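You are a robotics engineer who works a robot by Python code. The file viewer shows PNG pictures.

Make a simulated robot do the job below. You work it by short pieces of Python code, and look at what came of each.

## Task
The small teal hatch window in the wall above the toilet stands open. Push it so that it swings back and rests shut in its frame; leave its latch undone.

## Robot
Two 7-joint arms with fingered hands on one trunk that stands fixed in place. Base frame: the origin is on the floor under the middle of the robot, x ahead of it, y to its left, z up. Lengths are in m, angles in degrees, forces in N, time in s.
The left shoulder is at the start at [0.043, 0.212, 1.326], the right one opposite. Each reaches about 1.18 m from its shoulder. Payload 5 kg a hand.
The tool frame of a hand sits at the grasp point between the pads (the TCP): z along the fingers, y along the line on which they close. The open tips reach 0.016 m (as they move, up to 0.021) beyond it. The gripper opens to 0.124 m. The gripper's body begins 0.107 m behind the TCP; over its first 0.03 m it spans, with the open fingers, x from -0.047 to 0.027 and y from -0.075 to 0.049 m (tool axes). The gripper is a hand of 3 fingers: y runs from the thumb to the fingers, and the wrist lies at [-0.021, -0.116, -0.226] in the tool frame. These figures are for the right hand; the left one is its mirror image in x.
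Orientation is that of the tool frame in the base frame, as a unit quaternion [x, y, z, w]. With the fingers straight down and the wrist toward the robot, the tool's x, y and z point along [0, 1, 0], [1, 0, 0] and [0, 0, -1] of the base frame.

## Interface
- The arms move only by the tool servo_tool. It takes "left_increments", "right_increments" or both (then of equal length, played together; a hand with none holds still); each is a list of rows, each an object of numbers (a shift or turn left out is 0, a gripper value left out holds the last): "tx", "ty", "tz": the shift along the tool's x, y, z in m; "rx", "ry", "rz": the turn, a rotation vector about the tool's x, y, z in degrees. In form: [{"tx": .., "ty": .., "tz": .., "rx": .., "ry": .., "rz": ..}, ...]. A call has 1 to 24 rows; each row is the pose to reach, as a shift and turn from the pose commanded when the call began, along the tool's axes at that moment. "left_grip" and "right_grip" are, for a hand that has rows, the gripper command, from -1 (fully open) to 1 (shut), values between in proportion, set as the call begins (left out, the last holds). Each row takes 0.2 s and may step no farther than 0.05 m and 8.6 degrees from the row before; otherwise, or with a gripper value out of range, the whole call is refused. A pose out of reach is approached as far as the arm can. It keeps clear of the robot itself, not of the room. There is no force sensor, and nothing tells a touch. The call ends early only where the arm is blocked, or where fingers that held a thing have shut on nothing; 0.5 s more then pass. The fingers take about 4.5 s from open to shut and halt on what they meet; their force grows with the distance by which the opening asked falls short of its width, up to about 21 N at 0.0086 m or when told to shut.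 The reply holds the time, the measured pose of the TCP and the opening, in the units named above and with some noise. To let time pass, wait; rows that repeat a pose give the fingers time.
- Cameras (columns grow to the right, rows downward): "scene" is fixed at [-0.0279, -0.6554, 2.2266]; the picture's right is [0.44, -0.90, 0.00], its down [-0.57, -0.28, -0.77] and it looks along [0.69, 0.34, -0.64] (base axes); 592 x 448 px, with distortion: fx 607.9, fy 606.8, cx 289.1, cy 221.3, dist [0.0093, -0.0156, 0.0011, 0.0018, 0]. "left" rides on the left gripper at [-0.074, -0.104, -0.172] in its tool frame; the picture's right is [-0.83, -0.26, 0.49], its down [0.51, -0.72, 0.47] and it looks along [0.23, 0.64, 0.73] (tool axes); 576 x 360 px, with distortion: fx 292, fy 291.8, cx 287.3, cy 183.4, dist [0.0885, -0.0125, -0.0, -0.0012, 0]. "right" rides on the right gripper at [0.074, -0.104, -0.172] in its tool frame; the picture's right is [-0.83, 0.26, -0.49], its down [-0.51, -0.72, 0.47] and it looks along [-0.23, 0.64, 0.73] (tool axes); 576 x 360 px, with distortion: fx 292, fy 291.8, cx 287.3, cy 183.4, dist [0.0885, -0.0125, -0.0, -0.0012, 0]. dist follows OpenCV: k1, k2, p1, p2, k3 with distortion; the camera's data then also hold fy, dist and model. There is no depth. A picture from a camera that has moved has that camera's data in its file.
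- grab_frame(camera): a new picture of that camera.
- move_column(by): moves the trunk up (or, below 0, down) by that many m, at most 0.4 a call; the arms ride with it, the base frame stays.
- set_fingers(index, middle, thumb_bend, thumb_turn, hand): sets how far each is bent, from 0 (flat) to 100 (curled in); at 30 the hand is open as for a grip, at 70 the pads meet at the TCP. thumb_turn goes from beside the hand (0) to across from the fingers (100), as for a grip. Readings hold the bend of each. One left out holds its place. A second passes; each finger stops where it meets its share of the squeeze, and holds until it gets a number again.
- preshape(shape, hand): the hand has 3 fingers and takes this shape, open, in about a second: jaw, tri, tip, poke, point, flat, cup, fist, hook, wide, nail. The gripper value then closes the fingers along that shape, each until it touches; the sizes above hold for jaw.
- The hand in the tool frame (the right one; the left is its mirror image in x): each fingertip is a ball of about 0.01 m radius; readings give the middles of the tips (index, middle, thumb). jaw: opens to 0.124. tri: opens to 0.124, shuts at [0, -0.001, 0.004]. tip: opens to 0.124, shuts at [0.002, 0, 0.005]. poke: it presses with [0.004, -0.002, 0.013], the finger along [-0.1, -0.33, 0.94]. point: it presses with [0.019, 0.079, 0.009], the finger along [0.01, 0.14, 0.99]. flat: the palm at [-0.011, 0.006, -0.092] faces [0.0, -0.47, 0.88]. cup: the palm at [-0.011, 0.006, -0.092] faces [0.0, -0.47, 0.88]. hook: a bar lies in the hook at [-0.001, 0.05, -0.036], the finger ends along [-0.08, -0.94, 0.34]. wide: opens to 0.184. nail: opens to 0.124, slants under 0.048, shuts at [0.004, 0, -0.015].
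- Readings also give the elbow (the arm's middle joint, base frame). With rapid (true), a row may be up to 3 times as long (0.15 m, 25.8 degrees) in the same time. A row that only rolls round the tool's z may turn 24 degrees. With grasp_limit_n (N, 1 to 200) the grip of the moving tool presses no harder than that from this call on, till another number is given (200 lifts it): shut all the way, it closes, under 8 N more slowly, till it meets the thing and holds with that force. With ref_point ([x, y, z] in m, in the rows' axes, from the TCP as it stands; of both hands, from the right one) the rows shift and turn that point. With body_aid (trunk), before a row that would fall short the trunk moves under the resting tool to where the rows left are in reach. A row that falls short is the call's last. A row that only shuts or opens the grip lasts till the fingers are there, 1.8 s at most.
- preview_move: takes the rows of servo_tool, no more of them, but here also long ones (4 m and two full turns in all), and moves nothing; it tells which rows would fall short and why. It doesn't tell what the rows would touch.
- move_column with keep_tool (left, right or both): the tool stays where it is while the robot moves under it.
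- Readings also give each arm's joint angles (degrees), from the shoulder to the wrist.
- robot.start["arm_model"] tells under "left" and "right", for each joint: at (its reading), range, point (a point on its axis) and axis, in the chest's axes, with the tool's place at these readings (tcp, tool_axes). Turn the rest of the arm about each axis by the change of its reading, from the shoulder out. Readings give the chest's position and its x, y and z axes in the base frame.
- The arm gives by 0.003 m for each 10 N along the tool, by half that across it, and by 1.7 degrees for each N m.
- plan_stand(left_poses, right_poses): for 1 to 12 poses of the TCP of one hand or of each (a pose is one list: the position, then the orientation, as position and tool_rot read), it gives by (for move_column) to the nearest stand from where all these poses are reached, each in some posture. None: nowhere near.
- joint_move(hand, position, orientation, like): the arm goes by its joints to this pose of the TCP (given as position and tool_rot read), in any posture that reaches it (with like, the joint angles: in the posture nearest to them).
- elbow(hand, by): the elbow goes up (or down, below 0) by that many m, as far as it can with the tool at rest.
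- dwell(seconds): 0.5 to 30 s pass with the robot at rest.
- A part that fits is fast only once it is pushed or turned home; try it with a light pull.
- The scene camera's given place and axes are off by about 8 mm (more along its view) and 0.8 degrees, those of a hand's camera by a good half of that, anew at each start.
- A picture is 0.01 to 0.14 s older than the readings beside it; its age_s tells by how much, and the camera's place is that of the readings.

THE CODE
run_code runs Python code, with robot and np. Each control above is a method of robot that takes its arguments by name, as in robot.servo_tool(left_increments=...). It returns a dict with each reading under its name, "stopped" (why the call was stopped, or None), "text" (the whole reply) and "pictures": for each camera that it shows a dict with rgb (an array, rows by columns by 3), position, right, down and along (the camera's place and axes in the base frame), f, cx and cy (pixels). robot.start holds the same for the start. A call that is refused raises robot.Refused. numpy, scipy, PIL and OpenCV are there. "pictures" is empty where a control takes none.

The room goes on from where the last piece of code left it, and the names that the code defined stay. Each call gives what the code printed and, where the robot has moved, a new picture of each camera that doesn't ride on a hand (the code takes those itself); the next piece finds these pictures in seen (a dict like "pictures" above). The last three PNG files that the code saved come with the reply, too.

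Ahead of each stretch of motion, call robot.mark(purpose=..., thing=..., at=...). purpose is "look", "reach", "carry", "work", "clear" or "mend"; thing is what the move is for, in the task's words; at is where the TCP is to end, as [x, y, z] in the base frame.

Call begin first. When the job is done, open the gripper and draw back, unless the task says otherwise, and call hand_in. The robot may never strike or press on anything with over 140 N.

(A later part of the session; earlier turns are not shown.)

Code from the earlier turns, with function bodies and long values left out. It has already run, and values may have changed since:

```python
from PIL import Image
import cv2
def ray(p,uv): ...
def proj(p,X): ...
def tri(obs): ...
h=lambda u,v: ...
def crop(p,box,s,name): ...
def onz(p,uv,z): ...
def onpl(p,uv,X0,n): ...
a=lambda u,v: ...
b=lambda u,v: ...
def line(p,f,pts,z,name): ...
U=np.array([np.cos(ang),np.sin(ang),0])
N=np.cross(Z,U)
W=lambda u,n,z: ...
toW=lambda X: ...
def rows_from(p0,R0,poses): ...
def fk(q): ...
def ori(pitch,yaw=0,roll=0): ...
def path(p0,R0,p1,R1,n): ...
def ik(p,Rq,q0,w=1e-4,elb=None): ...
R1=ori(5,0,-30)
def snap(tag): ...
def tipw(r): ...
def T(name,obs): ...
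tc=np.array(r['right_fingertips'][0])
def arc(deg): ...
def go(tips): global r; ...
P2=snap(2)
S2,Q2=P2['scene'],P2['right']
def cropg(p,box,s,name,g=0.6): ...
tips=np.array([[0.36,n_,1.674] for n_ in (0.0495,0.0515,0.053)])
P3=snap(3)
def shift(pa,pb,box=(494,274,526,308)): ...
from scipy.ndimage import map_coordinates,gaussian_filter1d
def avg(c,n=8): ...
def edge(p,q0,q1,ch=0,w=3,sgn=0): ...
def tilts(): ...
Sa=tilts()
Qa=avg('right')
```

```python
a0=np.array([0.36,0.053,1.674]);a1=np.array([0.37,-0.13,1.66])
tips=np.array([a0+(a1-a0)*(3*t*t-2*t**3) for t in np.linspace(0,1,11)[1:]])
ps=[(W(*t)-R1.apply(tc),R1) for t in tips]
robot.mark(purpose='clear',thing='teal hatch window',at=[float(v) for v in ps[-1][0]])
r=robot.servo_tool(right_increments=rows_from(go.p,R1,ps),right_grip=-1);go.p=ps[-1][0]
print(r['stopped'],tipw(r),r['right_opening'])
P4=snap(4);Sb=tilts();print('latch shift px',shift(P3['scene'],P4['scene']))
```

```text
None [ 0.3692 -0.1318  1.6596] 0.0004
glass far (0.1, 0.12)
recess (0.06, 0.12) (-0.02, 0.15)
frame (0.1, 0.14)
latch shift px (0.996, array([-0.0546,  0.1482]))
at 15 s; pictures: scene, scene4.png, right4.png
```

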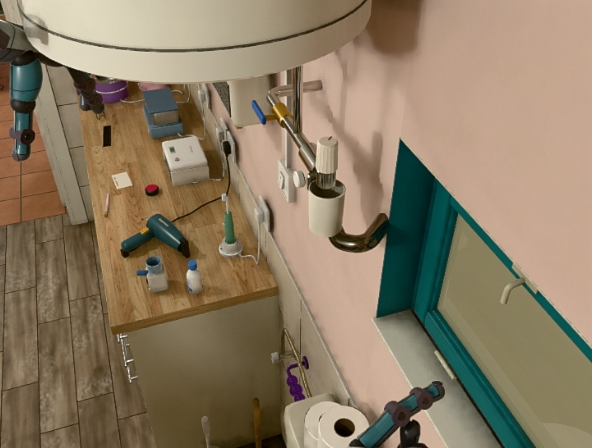

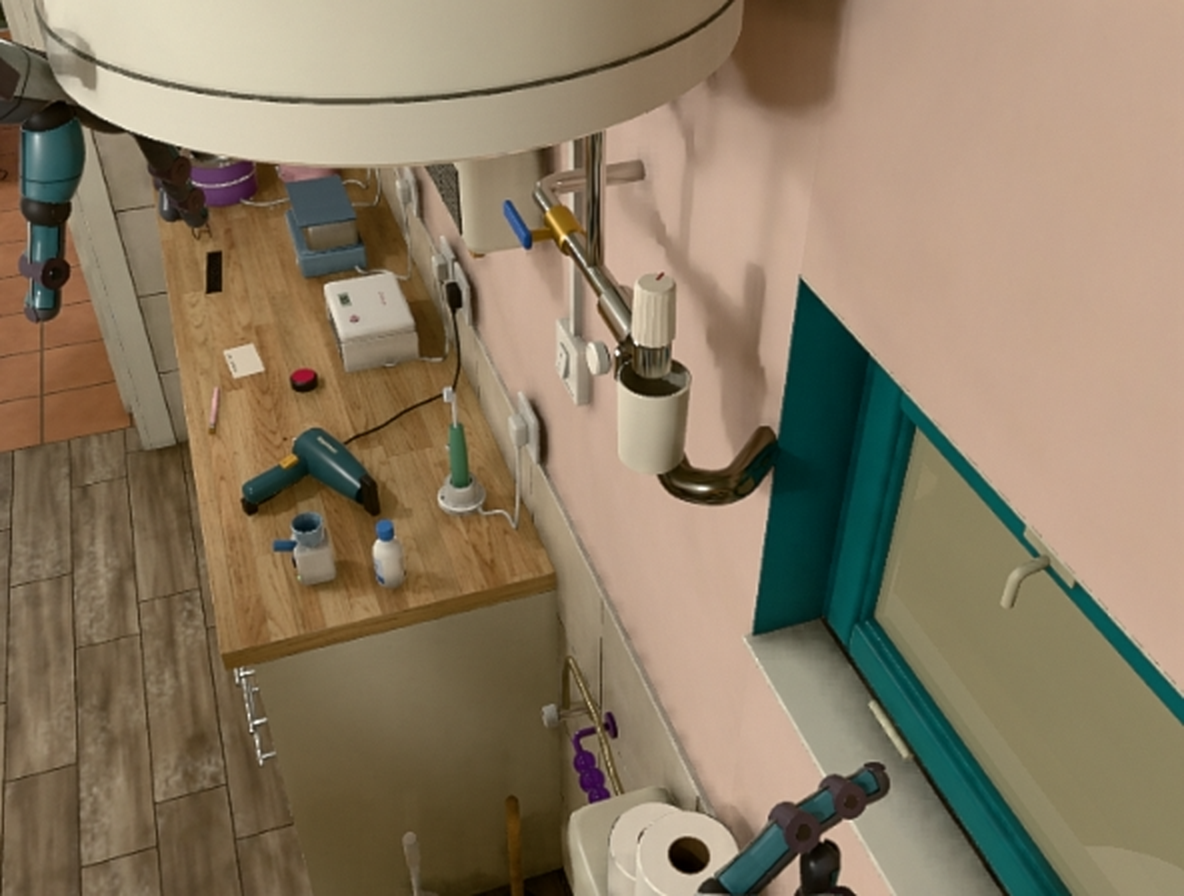

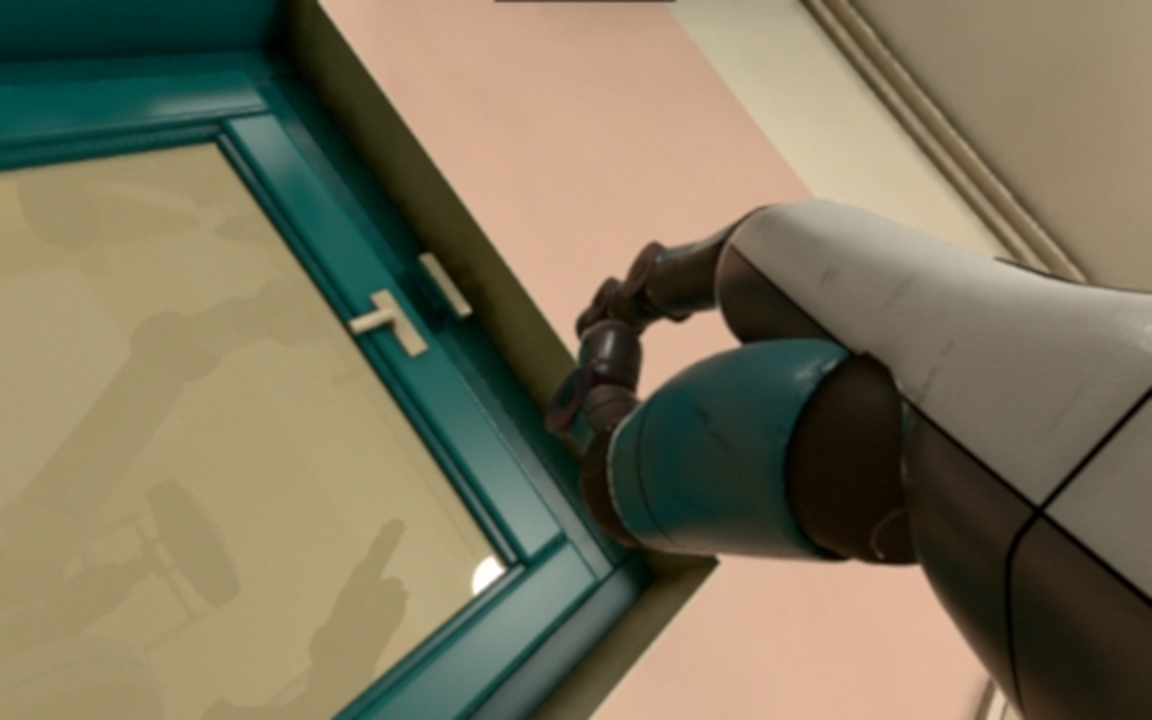

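```python
r=robot.preshape(shape='jaw',hand='right');print(r['stopped'],r['right_opening'],r['right_bend'])
P5=snap(5);tilts();print('latch shift px',shift(P4['scene'],P5['scene']))
p=robot.grab_frame(camera='left')['pictures']['left'];Image.fromarray(p['rgb']).resize((1152,720)).save('l.png')
```

```text
None 0.1138 [30.0, 36.0, 33.0, 97.0]
glass far (0.1, 0.12)
recess (0.07, 0.13) (-0.01, 0.15)
frame (0.11, 0.15)
latch shift px (0.996, array([-0.0871,  0.1159]))
at 16 s; pictures: scene, scene5.png, right5.png, l.png
```

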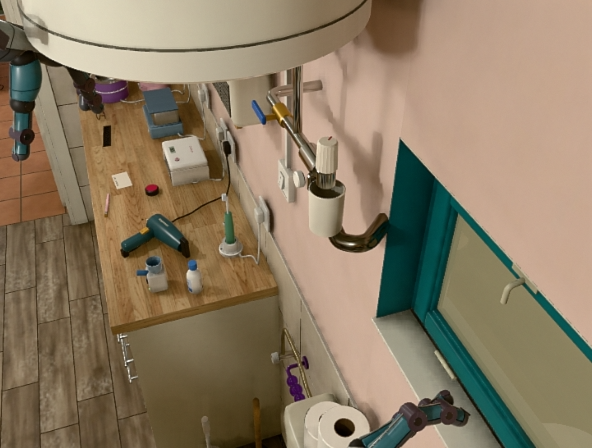

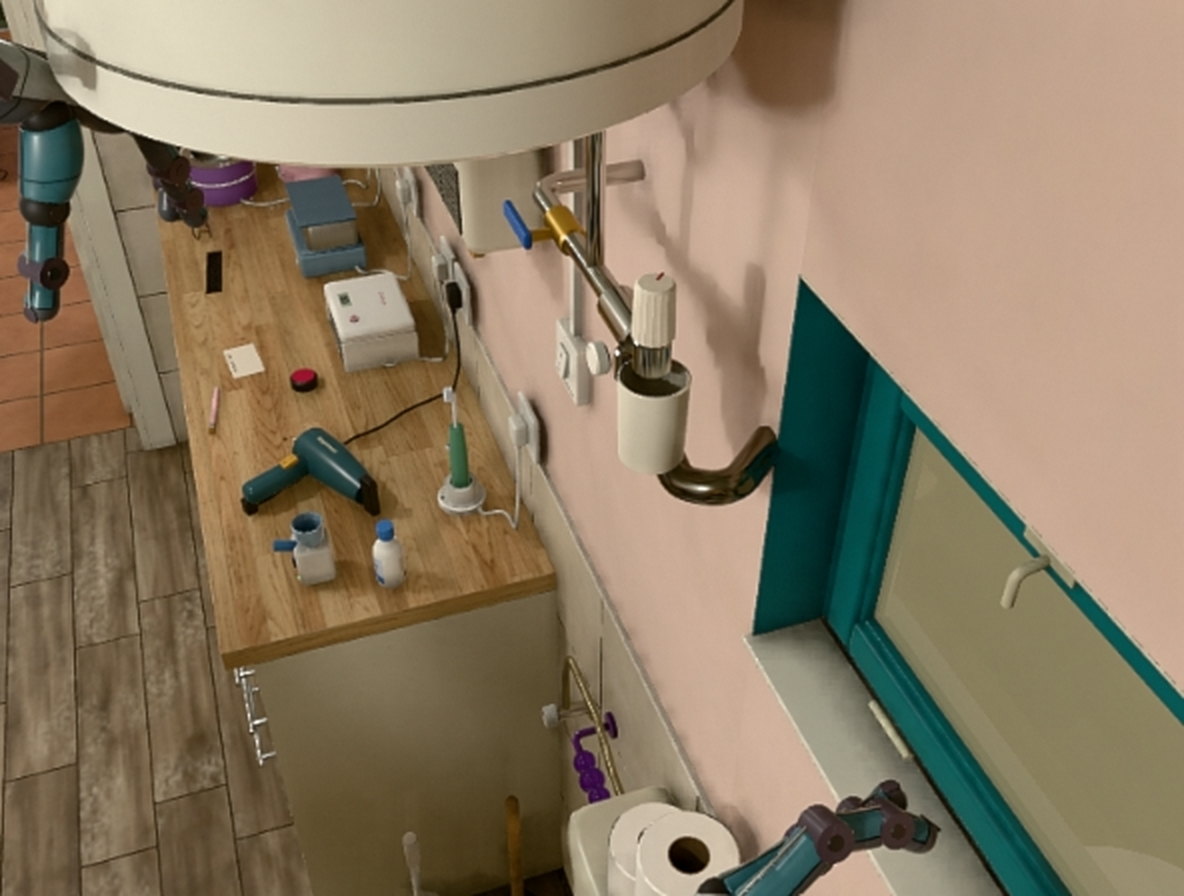

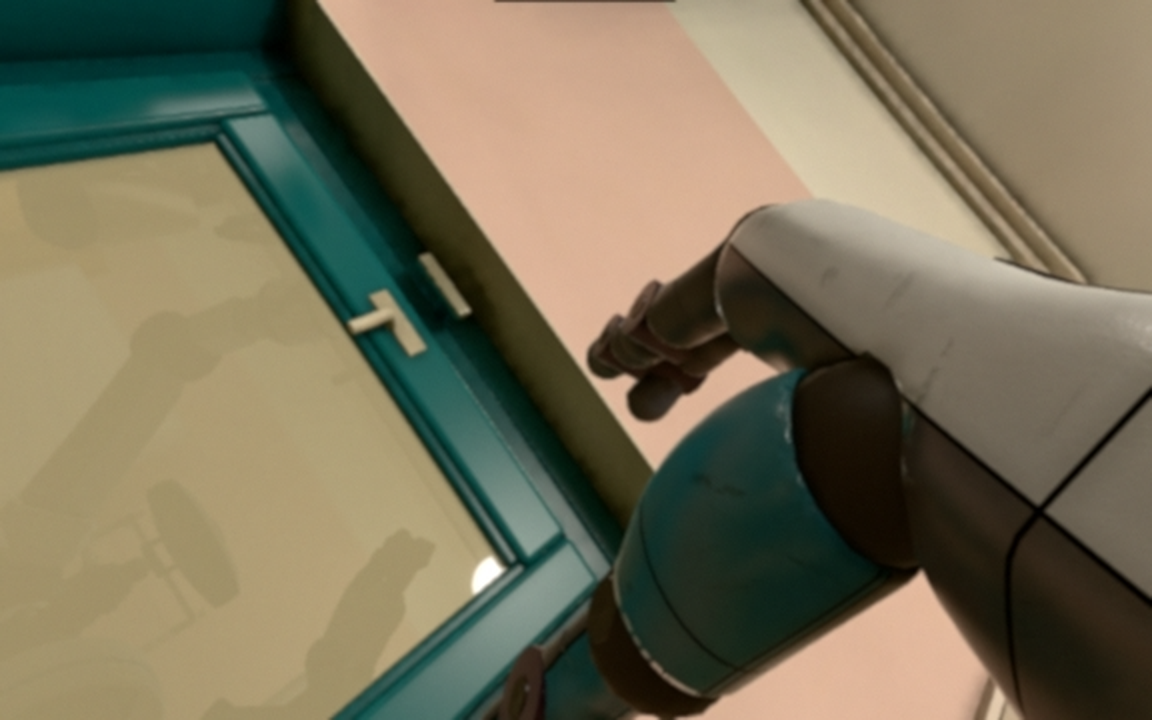

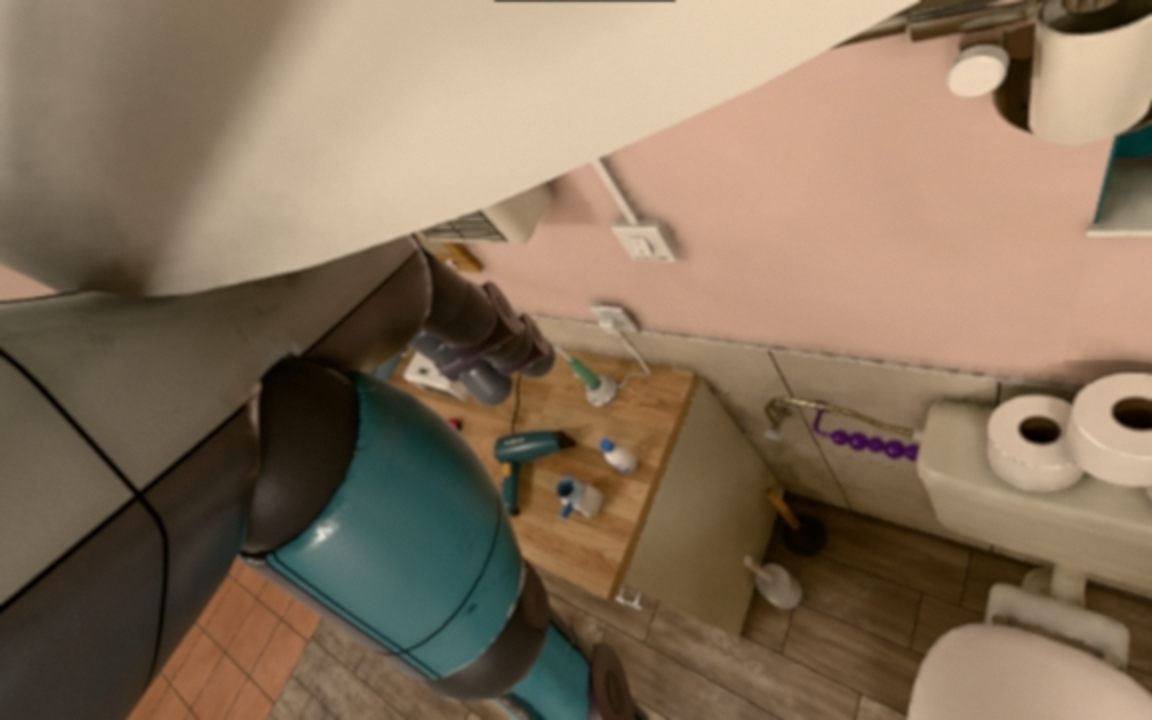

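Request:
hand_in()

```text
Handed in.
```

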